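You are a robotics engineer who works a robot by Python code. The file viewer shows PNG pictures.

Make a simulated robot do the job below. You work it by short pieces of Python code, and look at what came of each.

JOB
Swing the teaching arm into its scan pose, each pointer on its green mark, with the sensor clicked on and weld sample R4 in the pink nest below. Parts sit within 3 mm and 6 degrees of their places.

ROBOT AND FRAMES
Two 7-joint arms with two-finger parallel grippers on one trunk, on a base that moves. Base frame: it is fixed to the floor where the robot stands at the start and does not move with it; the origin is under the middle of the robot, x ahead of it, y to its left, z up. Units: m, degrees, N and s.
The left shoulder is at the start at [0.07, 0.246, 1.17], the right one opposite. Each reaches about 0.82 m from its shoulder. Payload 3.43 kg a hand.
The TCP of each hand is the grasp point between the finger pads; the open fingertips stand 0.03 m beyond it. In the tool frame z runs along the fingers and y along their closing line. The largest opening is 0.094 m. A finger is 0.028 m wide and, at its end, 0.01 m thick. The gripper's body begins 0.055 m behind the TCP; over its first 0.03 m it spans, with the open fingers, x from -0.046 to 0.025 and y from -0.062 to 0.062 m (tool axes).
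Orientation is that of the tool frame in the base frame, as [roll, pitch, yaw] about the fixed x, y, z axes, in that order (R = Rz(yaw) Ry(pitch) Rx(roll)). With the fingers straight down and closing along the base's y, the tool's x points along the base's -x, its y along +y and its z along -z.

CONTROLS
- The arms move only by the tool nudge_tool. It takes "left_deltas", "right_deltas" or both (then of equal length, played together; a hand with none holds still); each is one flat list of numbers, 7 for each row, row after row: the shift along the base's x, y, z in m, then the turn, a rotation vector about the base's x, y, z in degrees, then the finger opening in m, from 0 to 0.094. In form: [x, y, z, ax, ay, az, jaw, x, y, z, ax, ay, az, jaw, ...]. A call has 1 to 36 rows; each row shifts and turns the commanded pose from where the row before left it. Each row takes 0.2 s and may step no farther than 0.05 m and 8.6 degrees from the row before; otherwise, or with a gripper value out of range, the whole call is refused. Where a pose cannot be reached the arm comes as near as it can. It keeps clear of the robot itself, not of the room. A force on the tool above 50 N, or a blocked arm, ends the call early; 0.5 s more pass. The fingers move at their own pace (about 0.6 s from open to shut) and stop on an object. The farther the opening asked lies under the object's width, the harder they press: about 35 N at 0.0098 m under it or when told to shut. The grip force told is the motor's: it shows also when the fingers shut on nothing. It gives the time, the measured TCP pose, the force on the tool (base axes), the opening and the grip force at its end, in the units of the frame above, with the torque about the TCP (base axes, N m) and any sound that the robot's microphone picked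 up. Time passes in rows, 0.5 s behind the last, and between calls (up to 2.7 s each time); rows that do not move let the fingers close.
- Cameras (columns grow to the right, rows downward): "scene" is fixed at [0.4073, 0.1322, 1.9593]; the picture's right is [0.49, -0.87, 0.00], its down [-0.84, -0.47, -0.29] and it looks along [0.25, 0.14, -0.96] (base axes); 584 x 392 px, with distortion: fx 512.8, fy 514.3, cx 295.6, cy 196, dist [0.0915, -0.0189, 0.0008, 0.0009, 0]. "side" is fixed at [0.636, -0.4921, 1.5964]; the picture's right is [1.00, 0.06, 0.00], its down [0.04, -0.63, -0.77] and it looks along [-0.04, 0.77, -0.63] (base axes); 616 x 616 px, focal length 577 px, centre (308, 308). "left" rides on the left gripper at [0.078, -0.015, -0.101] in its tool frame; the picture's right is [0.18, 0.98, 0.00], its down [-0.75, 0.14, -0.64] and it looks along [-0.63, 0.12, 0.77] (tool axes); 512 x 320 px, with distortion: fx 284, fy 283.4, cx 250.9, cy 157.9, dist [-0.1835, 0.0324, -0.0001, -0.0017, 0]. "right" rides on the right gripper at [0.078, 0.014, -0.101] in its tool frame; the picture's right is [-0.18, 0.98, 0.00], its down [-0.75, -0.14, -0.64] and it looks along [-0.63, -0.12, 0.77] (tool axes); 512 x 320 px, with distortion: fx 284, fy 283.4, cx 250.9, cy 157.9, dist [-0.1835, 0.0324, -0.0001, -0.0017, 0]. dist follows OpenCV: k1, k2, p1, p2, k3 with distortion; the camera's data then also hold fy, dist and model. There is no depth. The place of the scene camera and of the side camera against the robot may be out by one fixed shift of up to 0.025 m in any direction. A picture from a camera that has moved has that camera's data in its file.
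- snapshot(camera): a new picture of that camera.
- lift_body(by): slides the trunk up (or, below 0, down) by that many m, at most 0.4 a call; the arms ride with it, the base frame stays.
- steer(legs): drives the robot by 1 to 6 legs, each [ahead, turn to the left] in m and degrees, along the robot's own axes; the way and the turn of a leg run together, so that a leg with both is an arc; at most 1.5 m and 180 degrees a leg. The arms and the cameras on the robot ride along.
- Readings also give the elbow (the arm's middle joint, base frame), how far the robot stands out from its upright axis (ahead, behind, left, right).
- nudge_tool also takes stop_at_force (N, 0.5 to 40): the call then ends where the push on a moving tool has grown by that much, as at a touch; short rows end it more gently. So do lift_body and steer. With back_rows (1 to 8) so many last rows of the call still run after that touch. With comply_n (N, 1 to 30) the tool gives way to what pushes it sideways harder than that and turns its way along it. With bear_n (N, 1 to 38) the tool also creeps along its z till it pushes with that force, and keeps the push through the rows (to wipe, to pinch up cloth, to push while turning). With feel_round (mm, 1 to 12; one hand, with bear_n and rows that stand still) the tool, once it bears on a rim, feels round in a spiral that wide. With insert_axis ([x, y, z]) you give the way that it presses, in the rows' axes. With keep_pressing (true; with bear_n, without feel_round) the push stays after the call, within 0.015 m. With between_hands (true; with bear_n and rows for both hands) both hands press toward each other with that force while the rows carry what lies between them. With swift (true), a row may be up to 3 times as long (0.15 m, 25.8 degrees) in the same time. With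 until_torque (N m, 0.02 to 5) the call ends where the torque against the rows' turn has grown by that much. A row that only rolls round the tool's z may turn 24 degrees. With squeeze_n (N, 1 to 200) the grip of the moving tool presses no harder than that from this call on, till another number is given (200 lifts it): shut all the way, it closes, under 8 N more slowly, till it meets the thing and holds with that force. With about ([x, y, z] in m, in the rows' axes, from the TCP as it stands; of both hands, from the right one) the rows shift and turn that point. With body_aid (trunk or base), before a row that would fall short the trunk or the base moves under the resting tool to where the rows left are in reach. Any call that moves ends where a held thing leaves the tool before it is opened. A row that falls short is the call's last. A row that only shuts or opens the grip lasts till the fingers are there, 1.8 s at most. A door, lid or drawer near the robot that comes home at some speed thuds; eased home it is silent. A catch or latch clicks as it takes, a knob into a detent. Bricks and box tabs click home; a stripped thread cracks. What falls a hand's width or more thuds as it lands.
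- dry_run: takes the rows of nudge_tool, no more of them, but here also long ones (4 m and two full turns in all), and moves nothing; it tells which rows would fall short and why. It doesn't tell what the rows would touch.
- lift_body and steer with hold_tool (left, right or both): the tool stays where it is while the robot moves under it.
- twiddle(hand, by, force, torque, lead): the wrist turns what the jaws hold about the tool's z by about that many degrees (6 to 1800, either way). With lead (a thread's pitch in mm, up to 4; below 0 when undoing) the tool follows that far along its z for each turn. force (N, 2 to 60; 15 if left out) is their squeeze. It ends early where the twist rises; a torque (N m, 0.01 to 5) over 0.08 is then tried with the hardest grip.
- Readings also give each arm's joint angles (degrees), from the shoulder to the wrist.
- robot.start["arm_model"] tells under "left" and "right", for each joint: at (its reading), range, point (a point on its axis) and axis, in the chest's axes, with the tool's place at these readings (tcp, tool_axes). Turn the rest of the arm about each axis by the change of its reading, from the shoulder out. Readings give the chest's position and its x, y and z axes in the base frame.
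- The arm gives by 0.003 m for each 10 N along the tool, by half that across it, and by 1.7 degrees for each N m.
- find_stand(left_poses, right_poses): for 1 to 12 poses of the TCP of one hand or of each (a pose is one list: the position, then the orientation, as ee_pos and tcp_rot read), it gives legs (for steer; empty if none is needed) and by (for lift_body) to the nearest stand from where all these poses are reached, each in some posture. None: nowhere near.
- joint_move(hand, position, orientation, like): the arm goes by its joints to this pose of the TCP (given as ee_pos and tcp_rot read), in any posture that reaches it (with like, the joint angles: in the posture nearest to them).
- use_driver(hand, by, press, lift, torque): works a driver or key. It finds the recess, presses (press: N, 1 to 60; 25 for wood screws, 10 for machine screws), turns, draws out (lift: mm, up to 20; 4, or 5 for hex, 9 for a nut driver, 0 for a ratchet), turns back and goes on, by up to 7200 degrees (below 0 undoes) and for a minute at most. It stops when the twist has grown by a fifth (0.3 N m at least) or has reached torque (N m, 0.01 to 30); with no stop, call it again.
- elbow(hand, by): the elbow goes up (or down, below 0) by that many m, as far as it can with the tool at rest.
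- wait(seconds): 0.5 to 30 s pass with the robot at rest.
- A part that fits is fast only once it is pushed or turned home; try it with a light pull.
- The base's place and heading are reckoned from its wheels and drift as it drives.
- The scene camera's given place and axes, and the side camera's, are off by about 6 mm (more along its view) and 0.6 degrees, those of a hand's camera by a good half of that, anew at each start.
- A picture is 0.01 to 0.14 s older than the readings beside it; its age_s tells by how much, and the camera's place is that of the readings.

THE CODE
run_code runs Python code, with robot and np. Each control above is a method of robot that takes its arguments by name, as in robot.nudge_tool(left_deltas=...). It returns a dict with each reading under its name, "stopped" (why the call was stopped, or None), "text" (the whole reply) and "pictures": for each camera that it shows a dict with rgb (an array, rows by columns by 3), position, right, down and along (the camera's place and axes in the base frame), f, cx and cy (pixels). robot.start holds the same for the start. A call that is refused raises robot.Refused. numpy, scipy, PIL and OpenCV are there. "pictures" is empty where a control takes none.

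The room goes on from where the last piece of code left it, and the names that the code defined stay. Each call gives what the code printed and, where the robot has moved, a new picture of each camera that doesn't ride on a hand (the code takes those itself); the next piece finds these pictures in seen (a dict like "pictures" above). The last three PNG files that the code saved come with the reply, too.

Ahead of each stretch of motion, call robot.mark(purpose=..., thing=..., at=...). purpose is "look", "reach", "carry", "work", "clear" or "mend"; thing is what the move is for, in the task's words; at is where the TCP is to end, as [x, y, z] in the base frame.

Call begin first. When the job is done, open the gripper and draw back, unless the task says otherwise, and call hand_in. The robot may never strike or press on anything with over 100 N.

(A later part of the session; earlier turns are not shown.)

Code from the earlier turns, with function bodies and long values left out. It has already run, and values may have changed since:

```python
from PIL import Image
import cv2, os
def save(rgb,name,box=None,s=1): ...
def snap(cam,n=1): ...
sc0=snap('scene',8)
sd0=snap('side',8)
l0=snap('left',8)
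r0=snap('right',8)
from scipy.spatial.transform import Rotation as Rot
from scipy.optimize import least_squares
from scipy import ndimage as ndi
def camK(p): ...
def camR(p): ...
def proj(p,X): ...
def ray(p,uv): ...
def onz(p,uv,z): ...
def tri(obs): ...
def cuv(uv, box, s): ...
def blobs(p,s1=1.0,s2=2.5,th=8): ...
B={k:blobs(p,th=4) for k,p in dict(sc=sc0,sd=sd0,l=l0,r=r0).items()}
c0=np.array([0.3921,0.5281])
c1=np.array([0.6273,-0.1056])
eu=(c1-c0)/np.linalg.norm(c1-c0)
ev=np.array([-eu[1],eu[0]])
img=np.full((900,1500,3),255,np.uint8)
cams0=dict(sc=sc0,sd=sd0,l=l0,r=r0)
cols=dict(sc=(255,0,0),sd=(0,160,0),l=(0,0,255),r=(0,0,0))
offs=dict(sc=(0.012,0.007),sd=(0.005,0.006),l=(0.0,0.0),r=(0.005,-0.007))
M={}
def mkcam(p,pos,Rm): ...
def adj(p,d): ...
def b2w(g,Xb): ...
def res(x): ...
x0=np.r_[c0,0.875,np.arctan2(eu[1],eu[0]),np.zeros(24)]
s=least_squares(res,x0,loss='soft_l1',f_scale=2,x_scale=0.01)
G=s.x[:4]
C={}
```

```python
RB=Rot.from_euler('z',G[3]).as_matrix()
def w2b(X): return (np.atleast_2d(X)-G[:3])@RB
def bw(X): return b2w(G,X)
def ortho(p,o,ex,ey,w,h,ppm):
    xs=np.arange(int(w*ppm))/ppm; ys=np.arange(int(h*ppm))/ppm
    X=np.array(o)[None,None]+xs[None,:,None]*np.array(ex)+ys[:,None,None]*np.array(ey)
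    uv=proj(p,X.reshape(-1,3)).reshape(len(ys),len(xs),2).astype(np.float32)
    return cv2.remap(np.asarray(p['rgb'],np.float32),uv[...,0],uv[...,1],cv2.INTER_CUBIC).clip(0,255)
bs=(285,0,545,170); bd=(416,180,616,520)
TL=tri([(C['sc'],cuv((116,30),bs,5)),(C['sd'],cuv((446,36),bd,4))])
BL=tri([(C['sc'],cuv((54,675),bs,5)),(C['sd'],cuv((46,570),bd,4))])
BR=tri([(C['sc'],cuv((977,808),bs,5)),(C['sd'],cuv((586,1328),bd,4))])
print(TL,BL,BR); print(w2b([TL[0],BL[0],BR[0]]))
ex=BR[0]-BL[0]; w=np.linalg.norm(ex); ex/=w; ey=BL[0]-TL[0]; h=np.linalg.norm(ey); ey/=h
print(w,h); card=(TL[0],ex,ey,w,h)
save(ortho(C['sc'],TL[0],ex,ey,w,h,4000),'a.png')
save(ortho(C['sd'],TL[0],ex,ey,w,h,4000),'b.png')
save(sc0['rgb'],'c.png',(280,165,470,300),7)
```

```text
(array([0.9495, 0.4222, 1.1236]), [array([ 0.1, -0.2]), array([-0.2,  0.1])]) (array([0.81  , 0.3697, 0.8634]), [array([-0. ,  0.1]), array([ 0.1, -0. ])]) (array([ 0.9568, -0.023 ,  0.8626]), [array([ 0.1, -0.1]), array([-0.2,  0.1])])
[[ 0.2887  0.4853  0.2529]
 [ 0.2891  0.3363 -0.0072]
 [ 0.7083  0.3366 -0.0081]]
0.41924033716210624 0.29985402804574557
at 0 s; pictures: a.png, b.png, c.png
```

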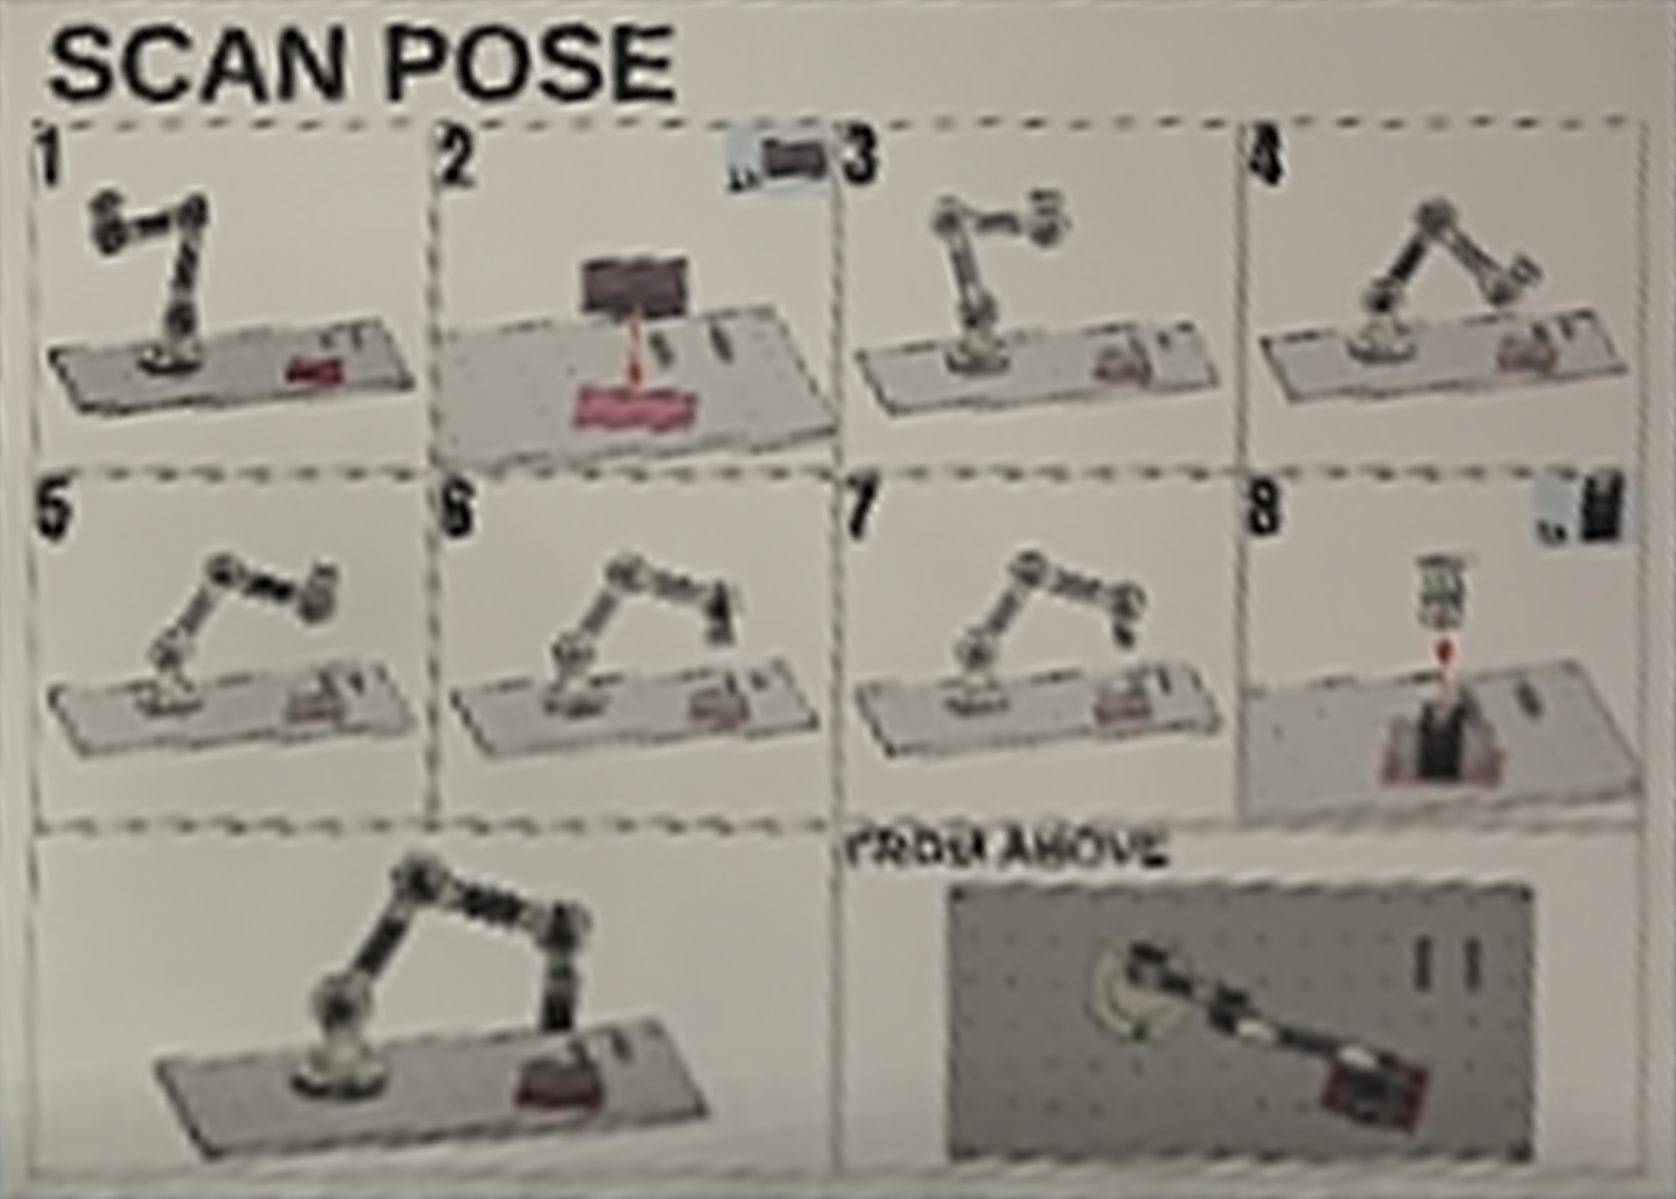

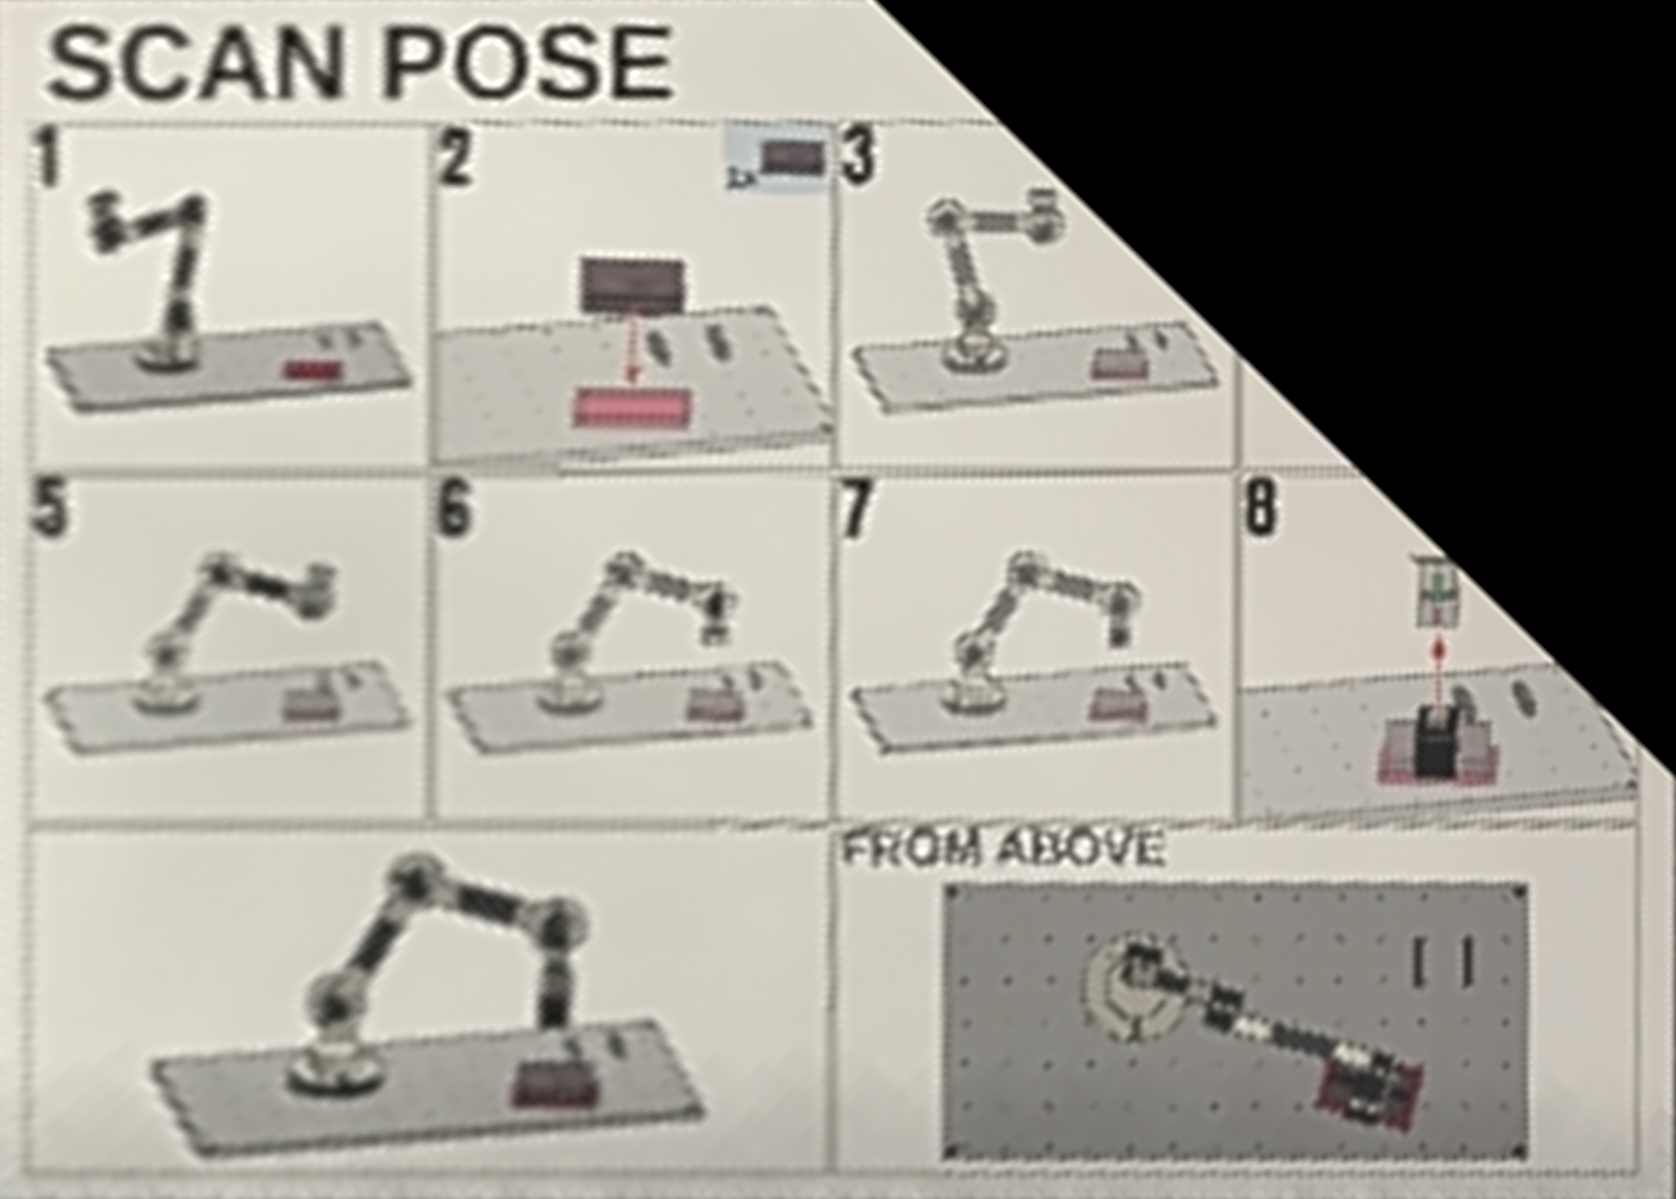

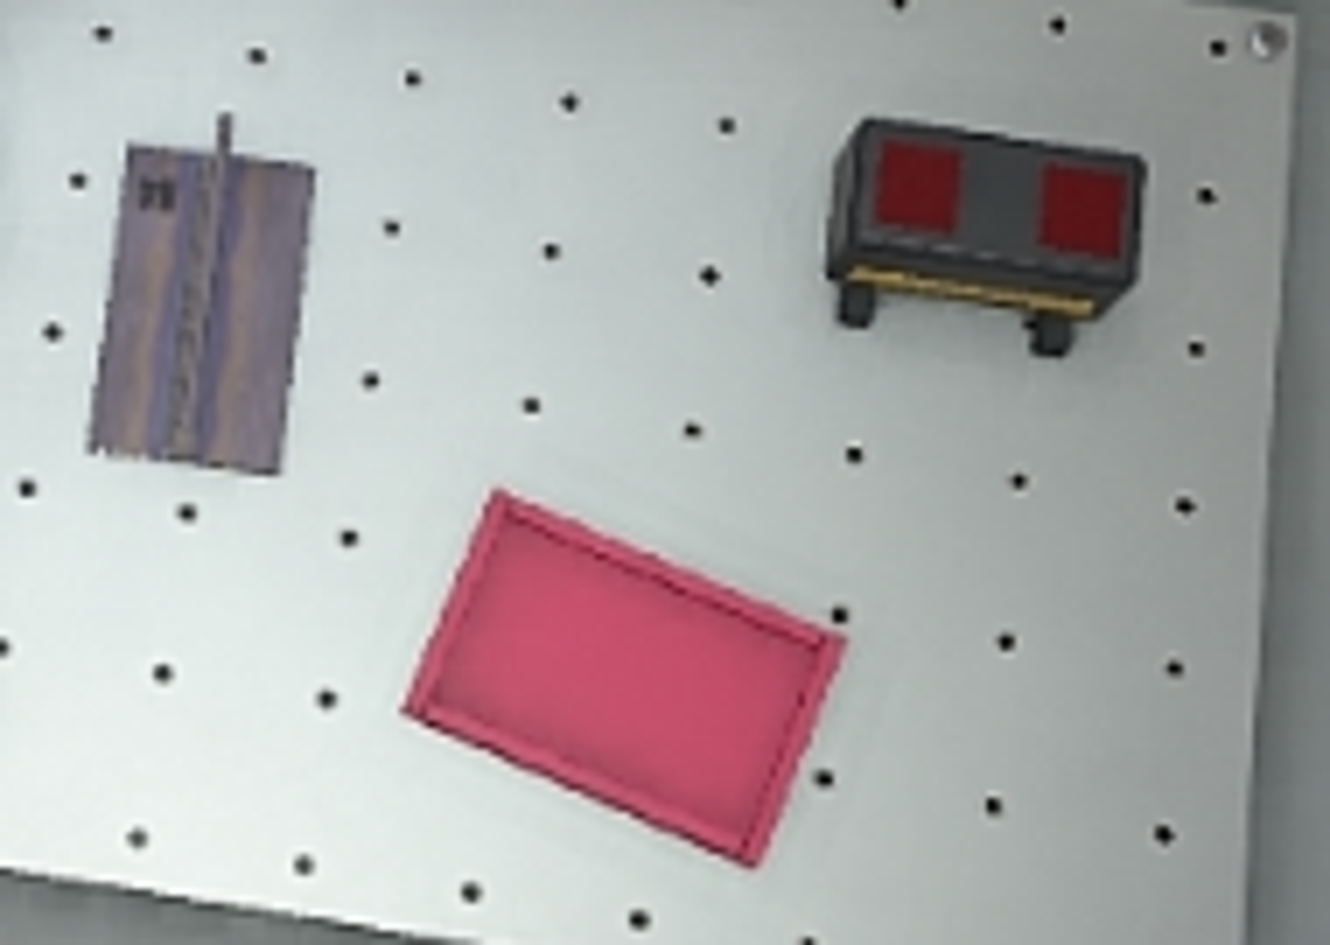

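```python
A=lambda uv:(C['sc'],cuv(uv,(90,80),6)); Bc=lambda uv:(C['sd'],cuv(uv,(250,55),5))
def T(name,*obs):
    X,e=tri(obs); print(name,w2b(X)[0],e); return w2b(X)[0]
F={}
F['sh']=T('shoulder hub',A((965,688)),Bc((376,1102)))
F['el']=T('elbow hub',A((1080,300)),Bc((575,585)))
F['wr']=T('wrist hub',A((328,470)),Bc((178,385)))
F['s1']=T('fore sleeve wrist near top',A((545,362)),Bc((306,390)))
F['s2']=T('fore sleeve elbow near top',A((824,270)),Bc((479,456)))
F['s3']=T('fore sleeve wrist far top',A((524,306)),Bc((340,374)))
F['s4']=T('fore sleeve elbow far top',A((801,209)),Bc((513,433)))
F['s5']=T('fore sleeve wrist near bot',A((572,413)),Bc((305,475)))
F['s6']=T('fore sleeve elbow near bot',A((836,319)),Bc((474,543)))
F['u1']=T('upper top near front',A((985,438)),Bc((485,740)))
F['u2']=T('upper top near back',A((1076,420)),Bc((556,790)))
F['u3']=T('upper bot near front',A((945,548)),Bc((436,910)))
F['u4']=T('upper bot near back',A((1036,528)),Bc((500,957)))
F['k1']=T('socket near out',A((102,292)),Bc((168,112)))
F['k2']=T('socket near in',A((312,224)),Bc((277,148)))
F['k3']=T('socket far in',A((268,96)),Bc((349,121)))
F['k4']=T('socket far out',A((60,164)),Bc((240,87)))
save(sc0['rgb'],'a.png',(92,88,172,168),14)
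save(sd0['rgb'],'b.png',(268,64,338,154),13)
save(l0['rgb'],'c.png',(150,80,350,220),7)
```

```text
shoulder hub [0.2276 0.1475 0.1028] [array([ 0., -0.]), array([-0.,  0.])]
elbow hub [0.2676 0.1962 0.3174] [array([-0.2,  0.6]), array([ 0.6, -0.2])]
wrist hub [0.0802 0.1191 0.3159] [array([ 0.1, -0.5]), array([-0.4,  0.1])]
fore sleeve wrist near top [0.1343 0.1506 0.3321] [array([-0.1,  0.4]), array([ 0.3, -0.1])]
fore sleeve elbow near top [0.2011 0.188  0.3321] [array([-0.1,  0.3]), array([ 0.3, -0.1])]
fore sleeve wrist far top [0.1256 0.1652 0.3324] [array([-0.1,  0.3]), array([ 0.3, -0.1])]
fore sleeve elbow far top [0.1922 0.203  0.3343] [array([-0.2,  0.5]), array([ 0.5, -0.2])]
fore sleeve wrist near bot [0.1358 0.1492 0.3027] [array([ 0., -0.]), array([-0.,  0.])]
fore sleeve elbow near bot [0.2007 0.1874 0.302 ] [array([-0.1,  0.2]), array([ 0.2, -0.1])]
upper top near front [0.2399 0.1789 0.2515] [array([-0. ,  0.1]), array([ 0.1, -0.1])]
upper top near back [0.2642 0.1934 0.2431] [array([ 0.2, -0.7]), array([-0.7,  0.3])]
upper bot near front [0.2235 0.1695 0.1776] [array([ 0. , -0.1]), array([-0.1,  0. ])]
upper bot near back [0.2496 0.1832 0.1717] [array([ 0.1, -0.4]), array([-0.4,  0.1])]
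socket near out [0.0473 0.1271 0.3982] [array([ 0.1, -0.4]), array([-0.4,  0.1])]
socket near in [0.0915 0.1527 0.3976] [array([ 0.1, -0.4]), array([-0.3,  0.1])]
socket far in [0.0732 0.1838 0.3977] [array([ 0.1, -0.2]), array([-0.2,  0.1])]
socket far out [0.0291 0.158  0.3982] [array([ 0.1, -0.4]), array([-0.3,  0.1])]
at 0 s; pictures: a.png, b.png, c.png
```

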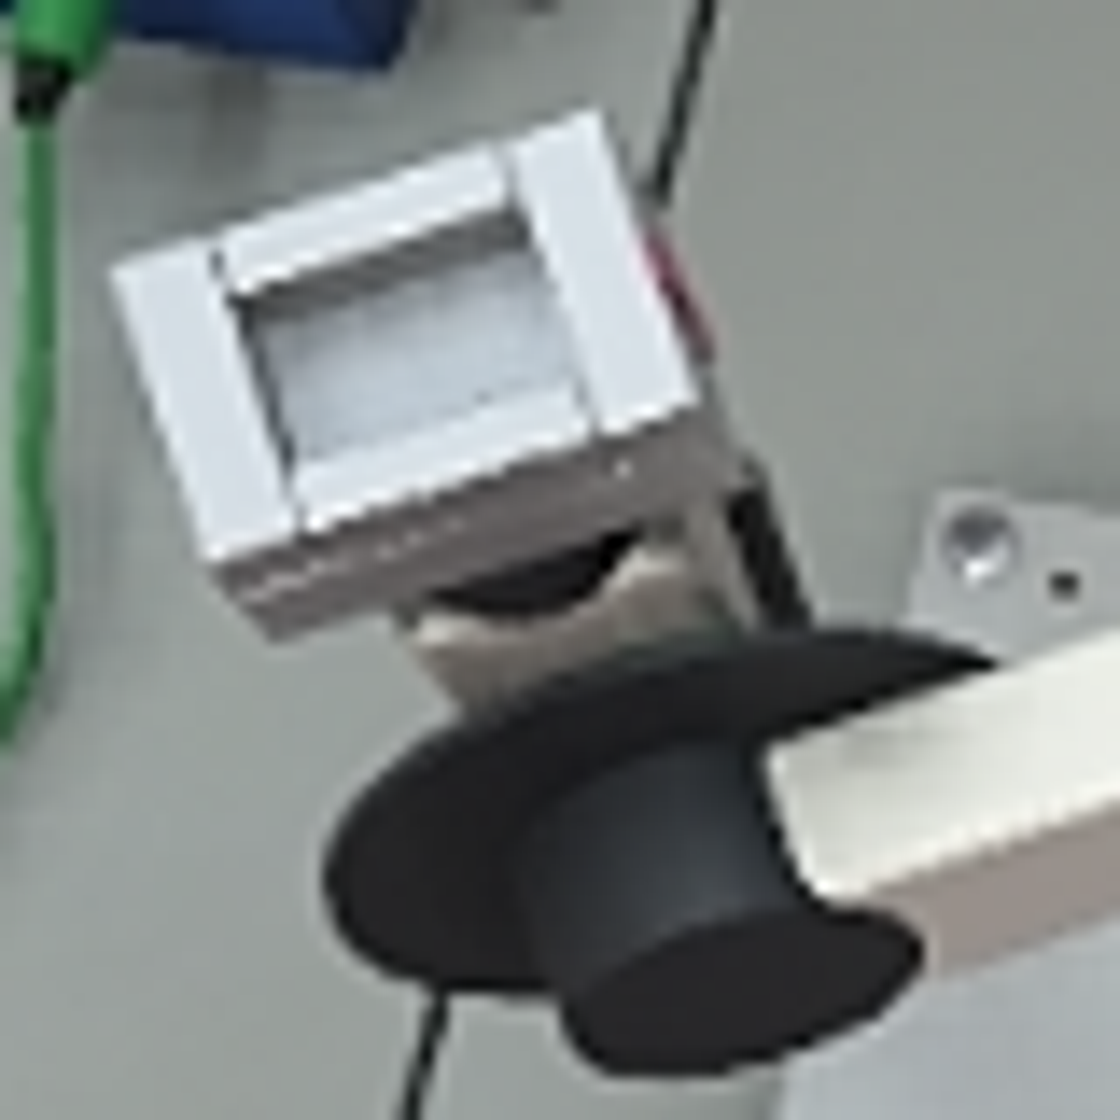

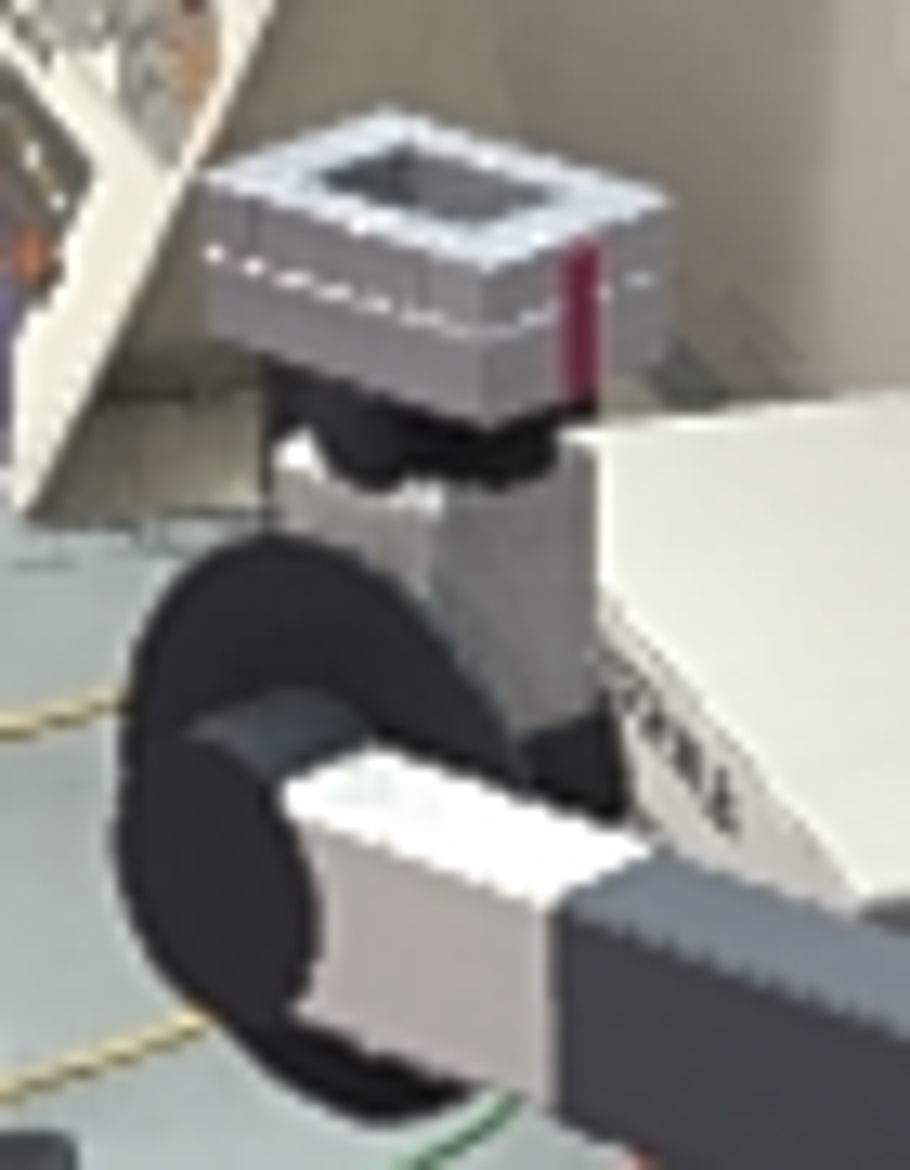

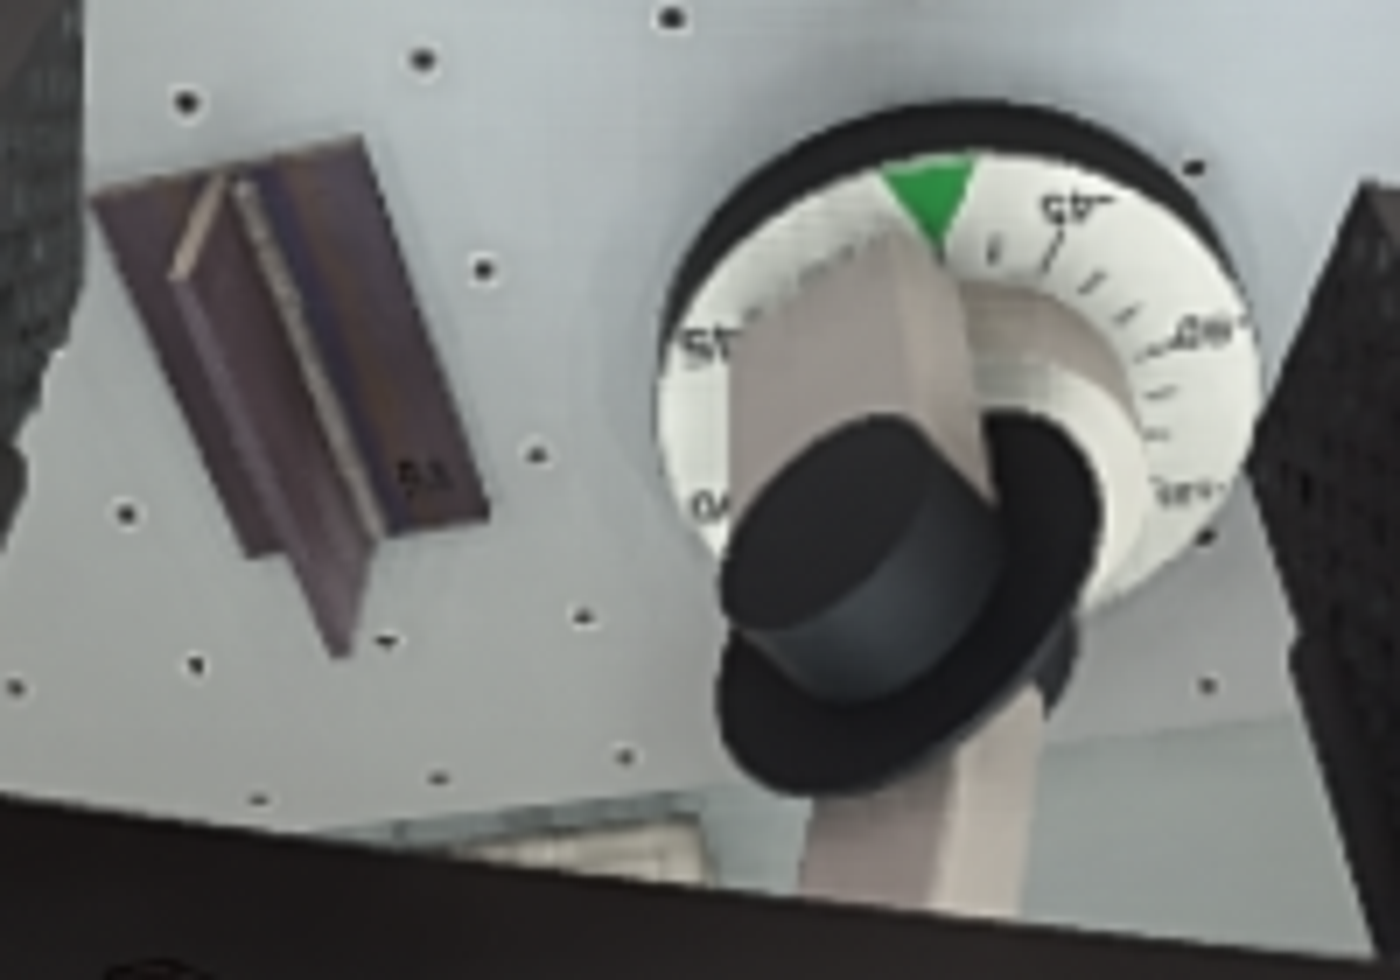

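```python
from PIL import ImageDraw
def plan(p,u0,u1,v0,v1,z,ppm,grid=0.01):
    o=bw([u0,v1,z])[0]; im=ortho(p,o,RB[:,0],-RB[:,1],u1-u0,v1-v0,ppm)
    im=Image.fromarray(im.astype(np.uint8)); d=ImageDraw.Draw(im)
    if grid:
        for u in np.arange(np.ceil(u0/grid),u1/grid)*grid:
            x=(u-u0)*ppm; d.line([x,0,x,8],fill=(255,255,0)); d.text((x-8,10),'%d'%round(u*1000),fill=(255,255,0))
        for v in np.arange(np.ceil(v0/grid),v1/grid)*grid:
            y=(v1-v)*ppm; d.line([0,y,8,y],fill=(255,255,0)); d.text((10,y-5),'%d'%round(v*1000),fill=(255,255,0))
    return np.array(im)
save(np.hstack([plan(C[k],0.13,0.28,0.12,0.27,0.02,4000) for k in ('l','sc','sd')]),'a.png')
save(np.hstack([plan(C[k],0.30,0.41,0.11,0.26,0.004,5000) for k in ('l','sc','sd')]),'b.png')
save(np.vstack([np.hstack([plan(C[k],0.41,0.57,0.02,0.14,0.010,5000) for k in ('l','sc')]),np.hstack([plan(C[k],0.41,0.57,0.02,0.14,0.010,5000) for k in ('sd','r')])]),'c.png')
```

```text
at 0 s; pictures: a.png, b.png, c.png
```

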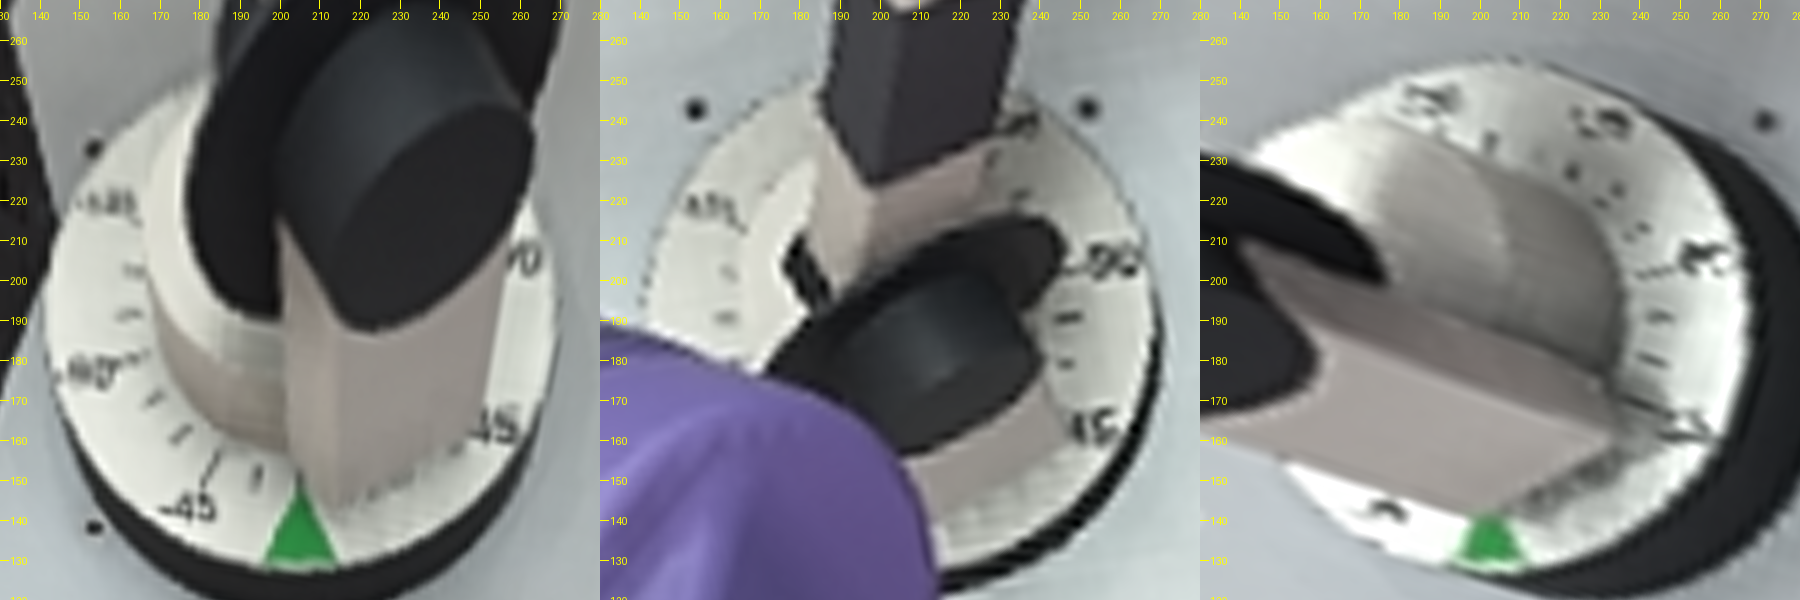

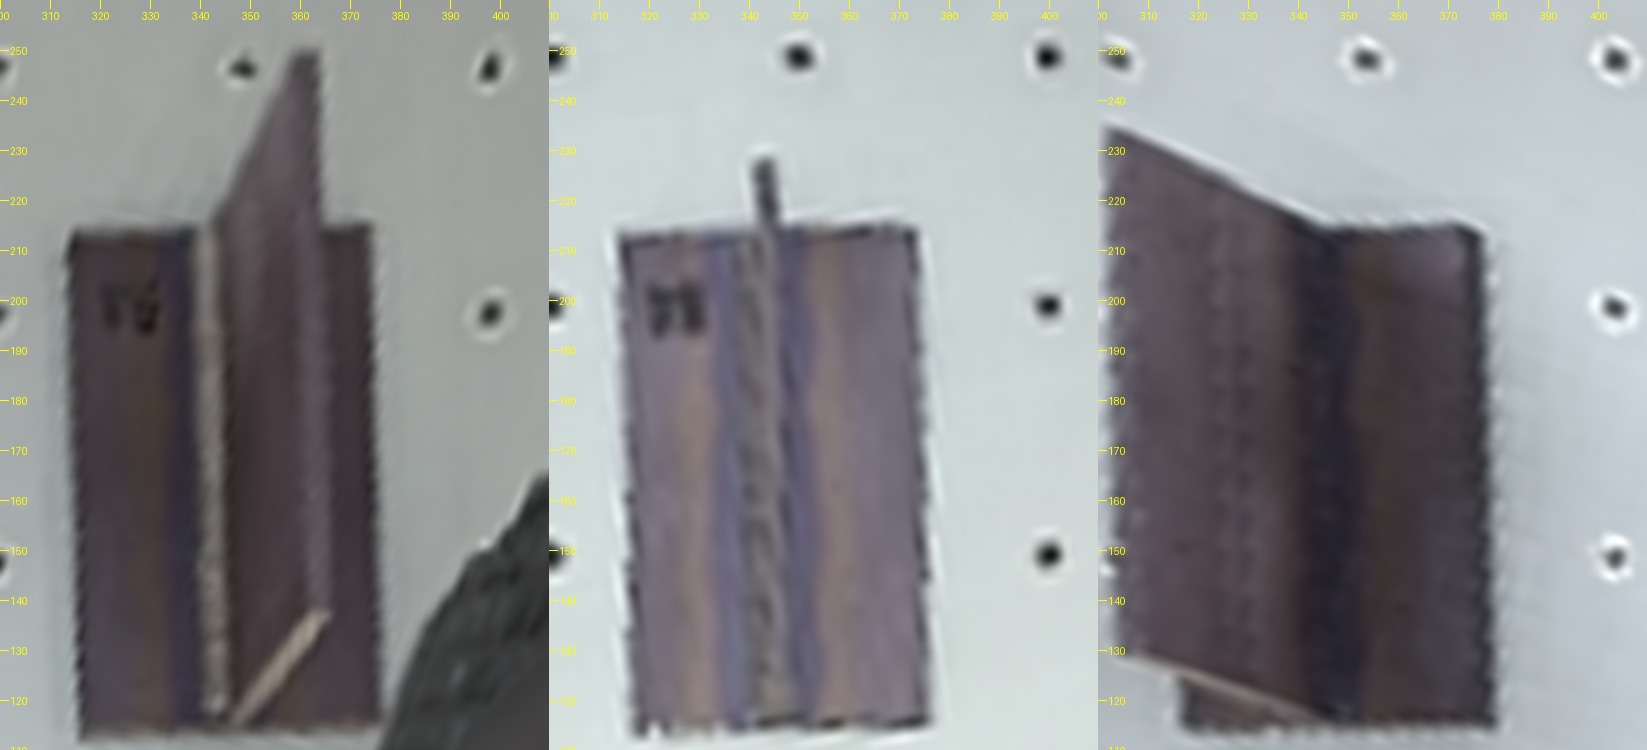

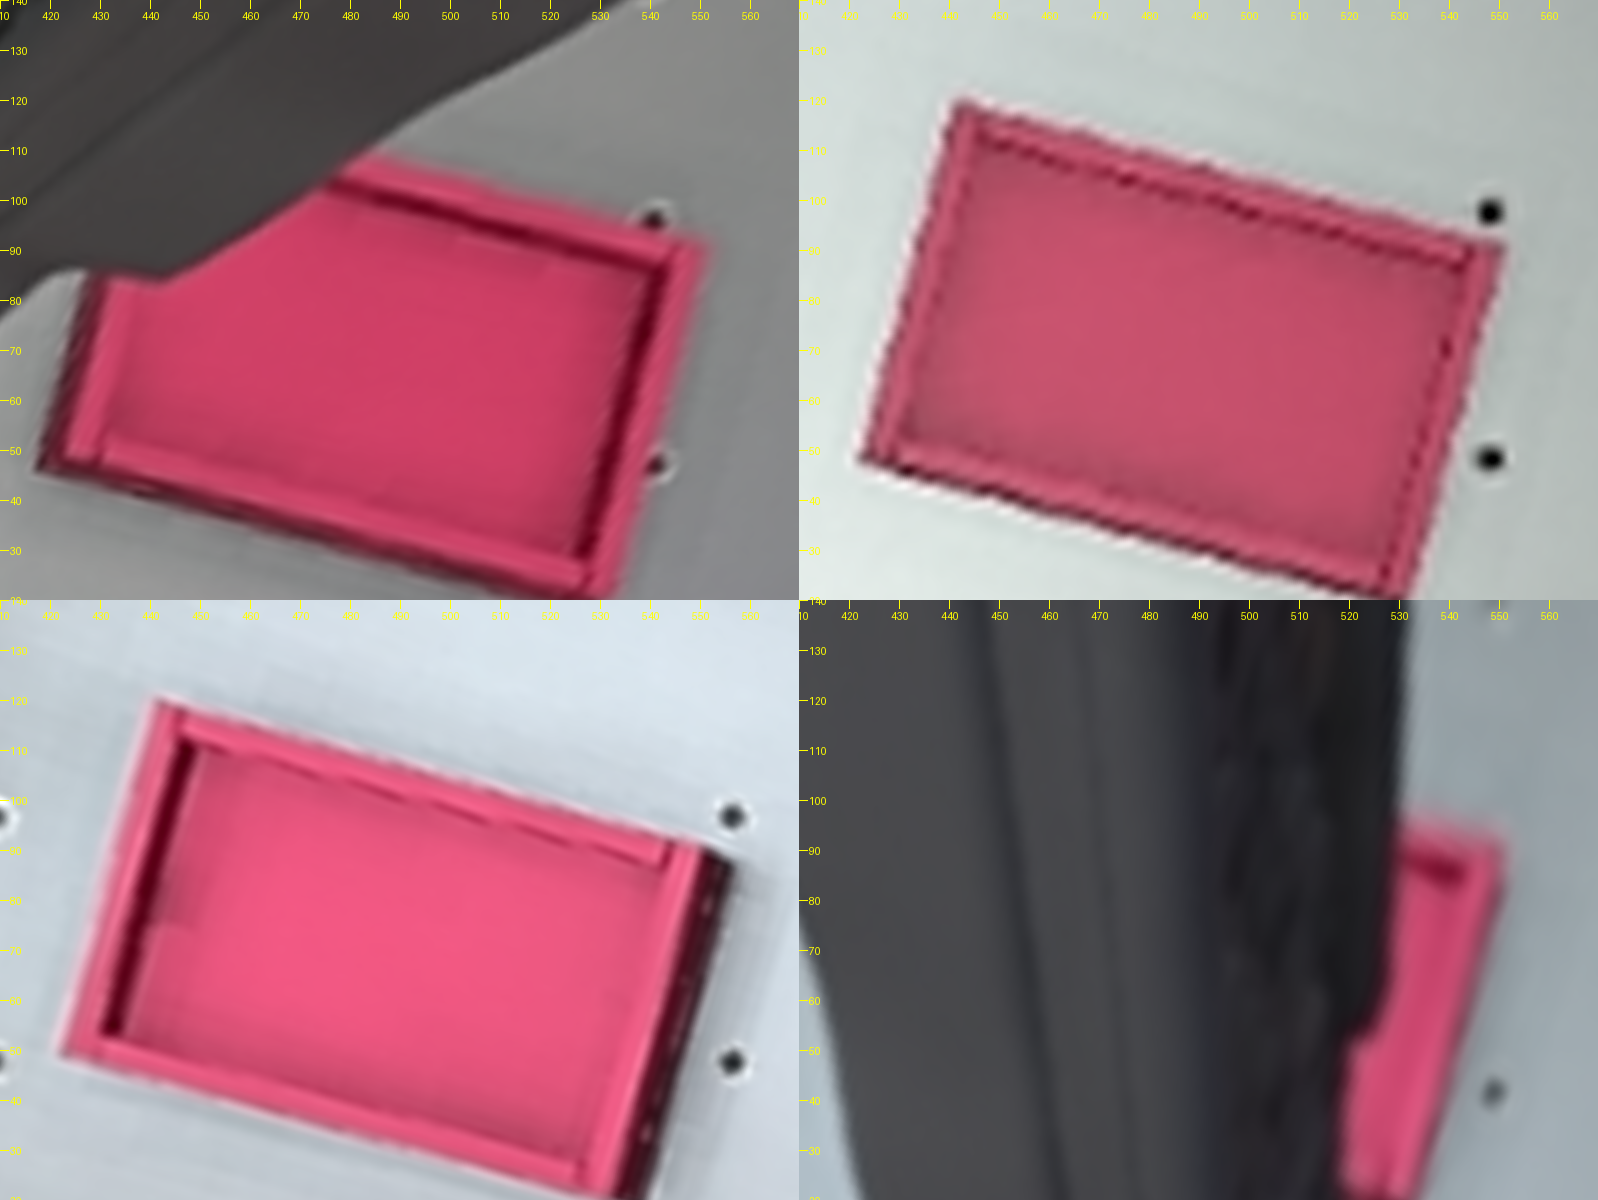

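```python
scA=snap('scene',30); sdA=snap('side',30)
C['sc']['rgb']=scA['rgb']; C['sd']['rgb']=sdA['rgb']
def cardv(p,x0,y0,x1,y1,ppm,card=card):
    o,ex,ey,w,h=card
    return ortho(p,o+ex*x0/4000+ey*y0/4000,ex,ey,(x1-x0)/4000+1e-9,(y1-y0)/4000+1e-9,ppm)
def st(im,lo=20,hi=200): return ((im-lo)/(hi-lo)).clip(0,1)**0.8*255
save(np.hstack([st(cardv(C[k],540,120,840,440,11000)) for k in('sc','sd')]),'a.png')
save(np.hstack([st(cardv(C[k],1340,480,1640,820,11000)) for k in('sc','sd')]),'b.png')
save(np.vstack([np.hstack([st(cardv(C[k],1060,900,1460,1160,8000)) for k in('sc','sd')]),np.hstack([st(cardv(C[k],260,850,660,1110,8000)) for k in('sc','sd')])]),'c.png')
```

```text
at 0 s; pictures: a.png, b.png, c.png
```

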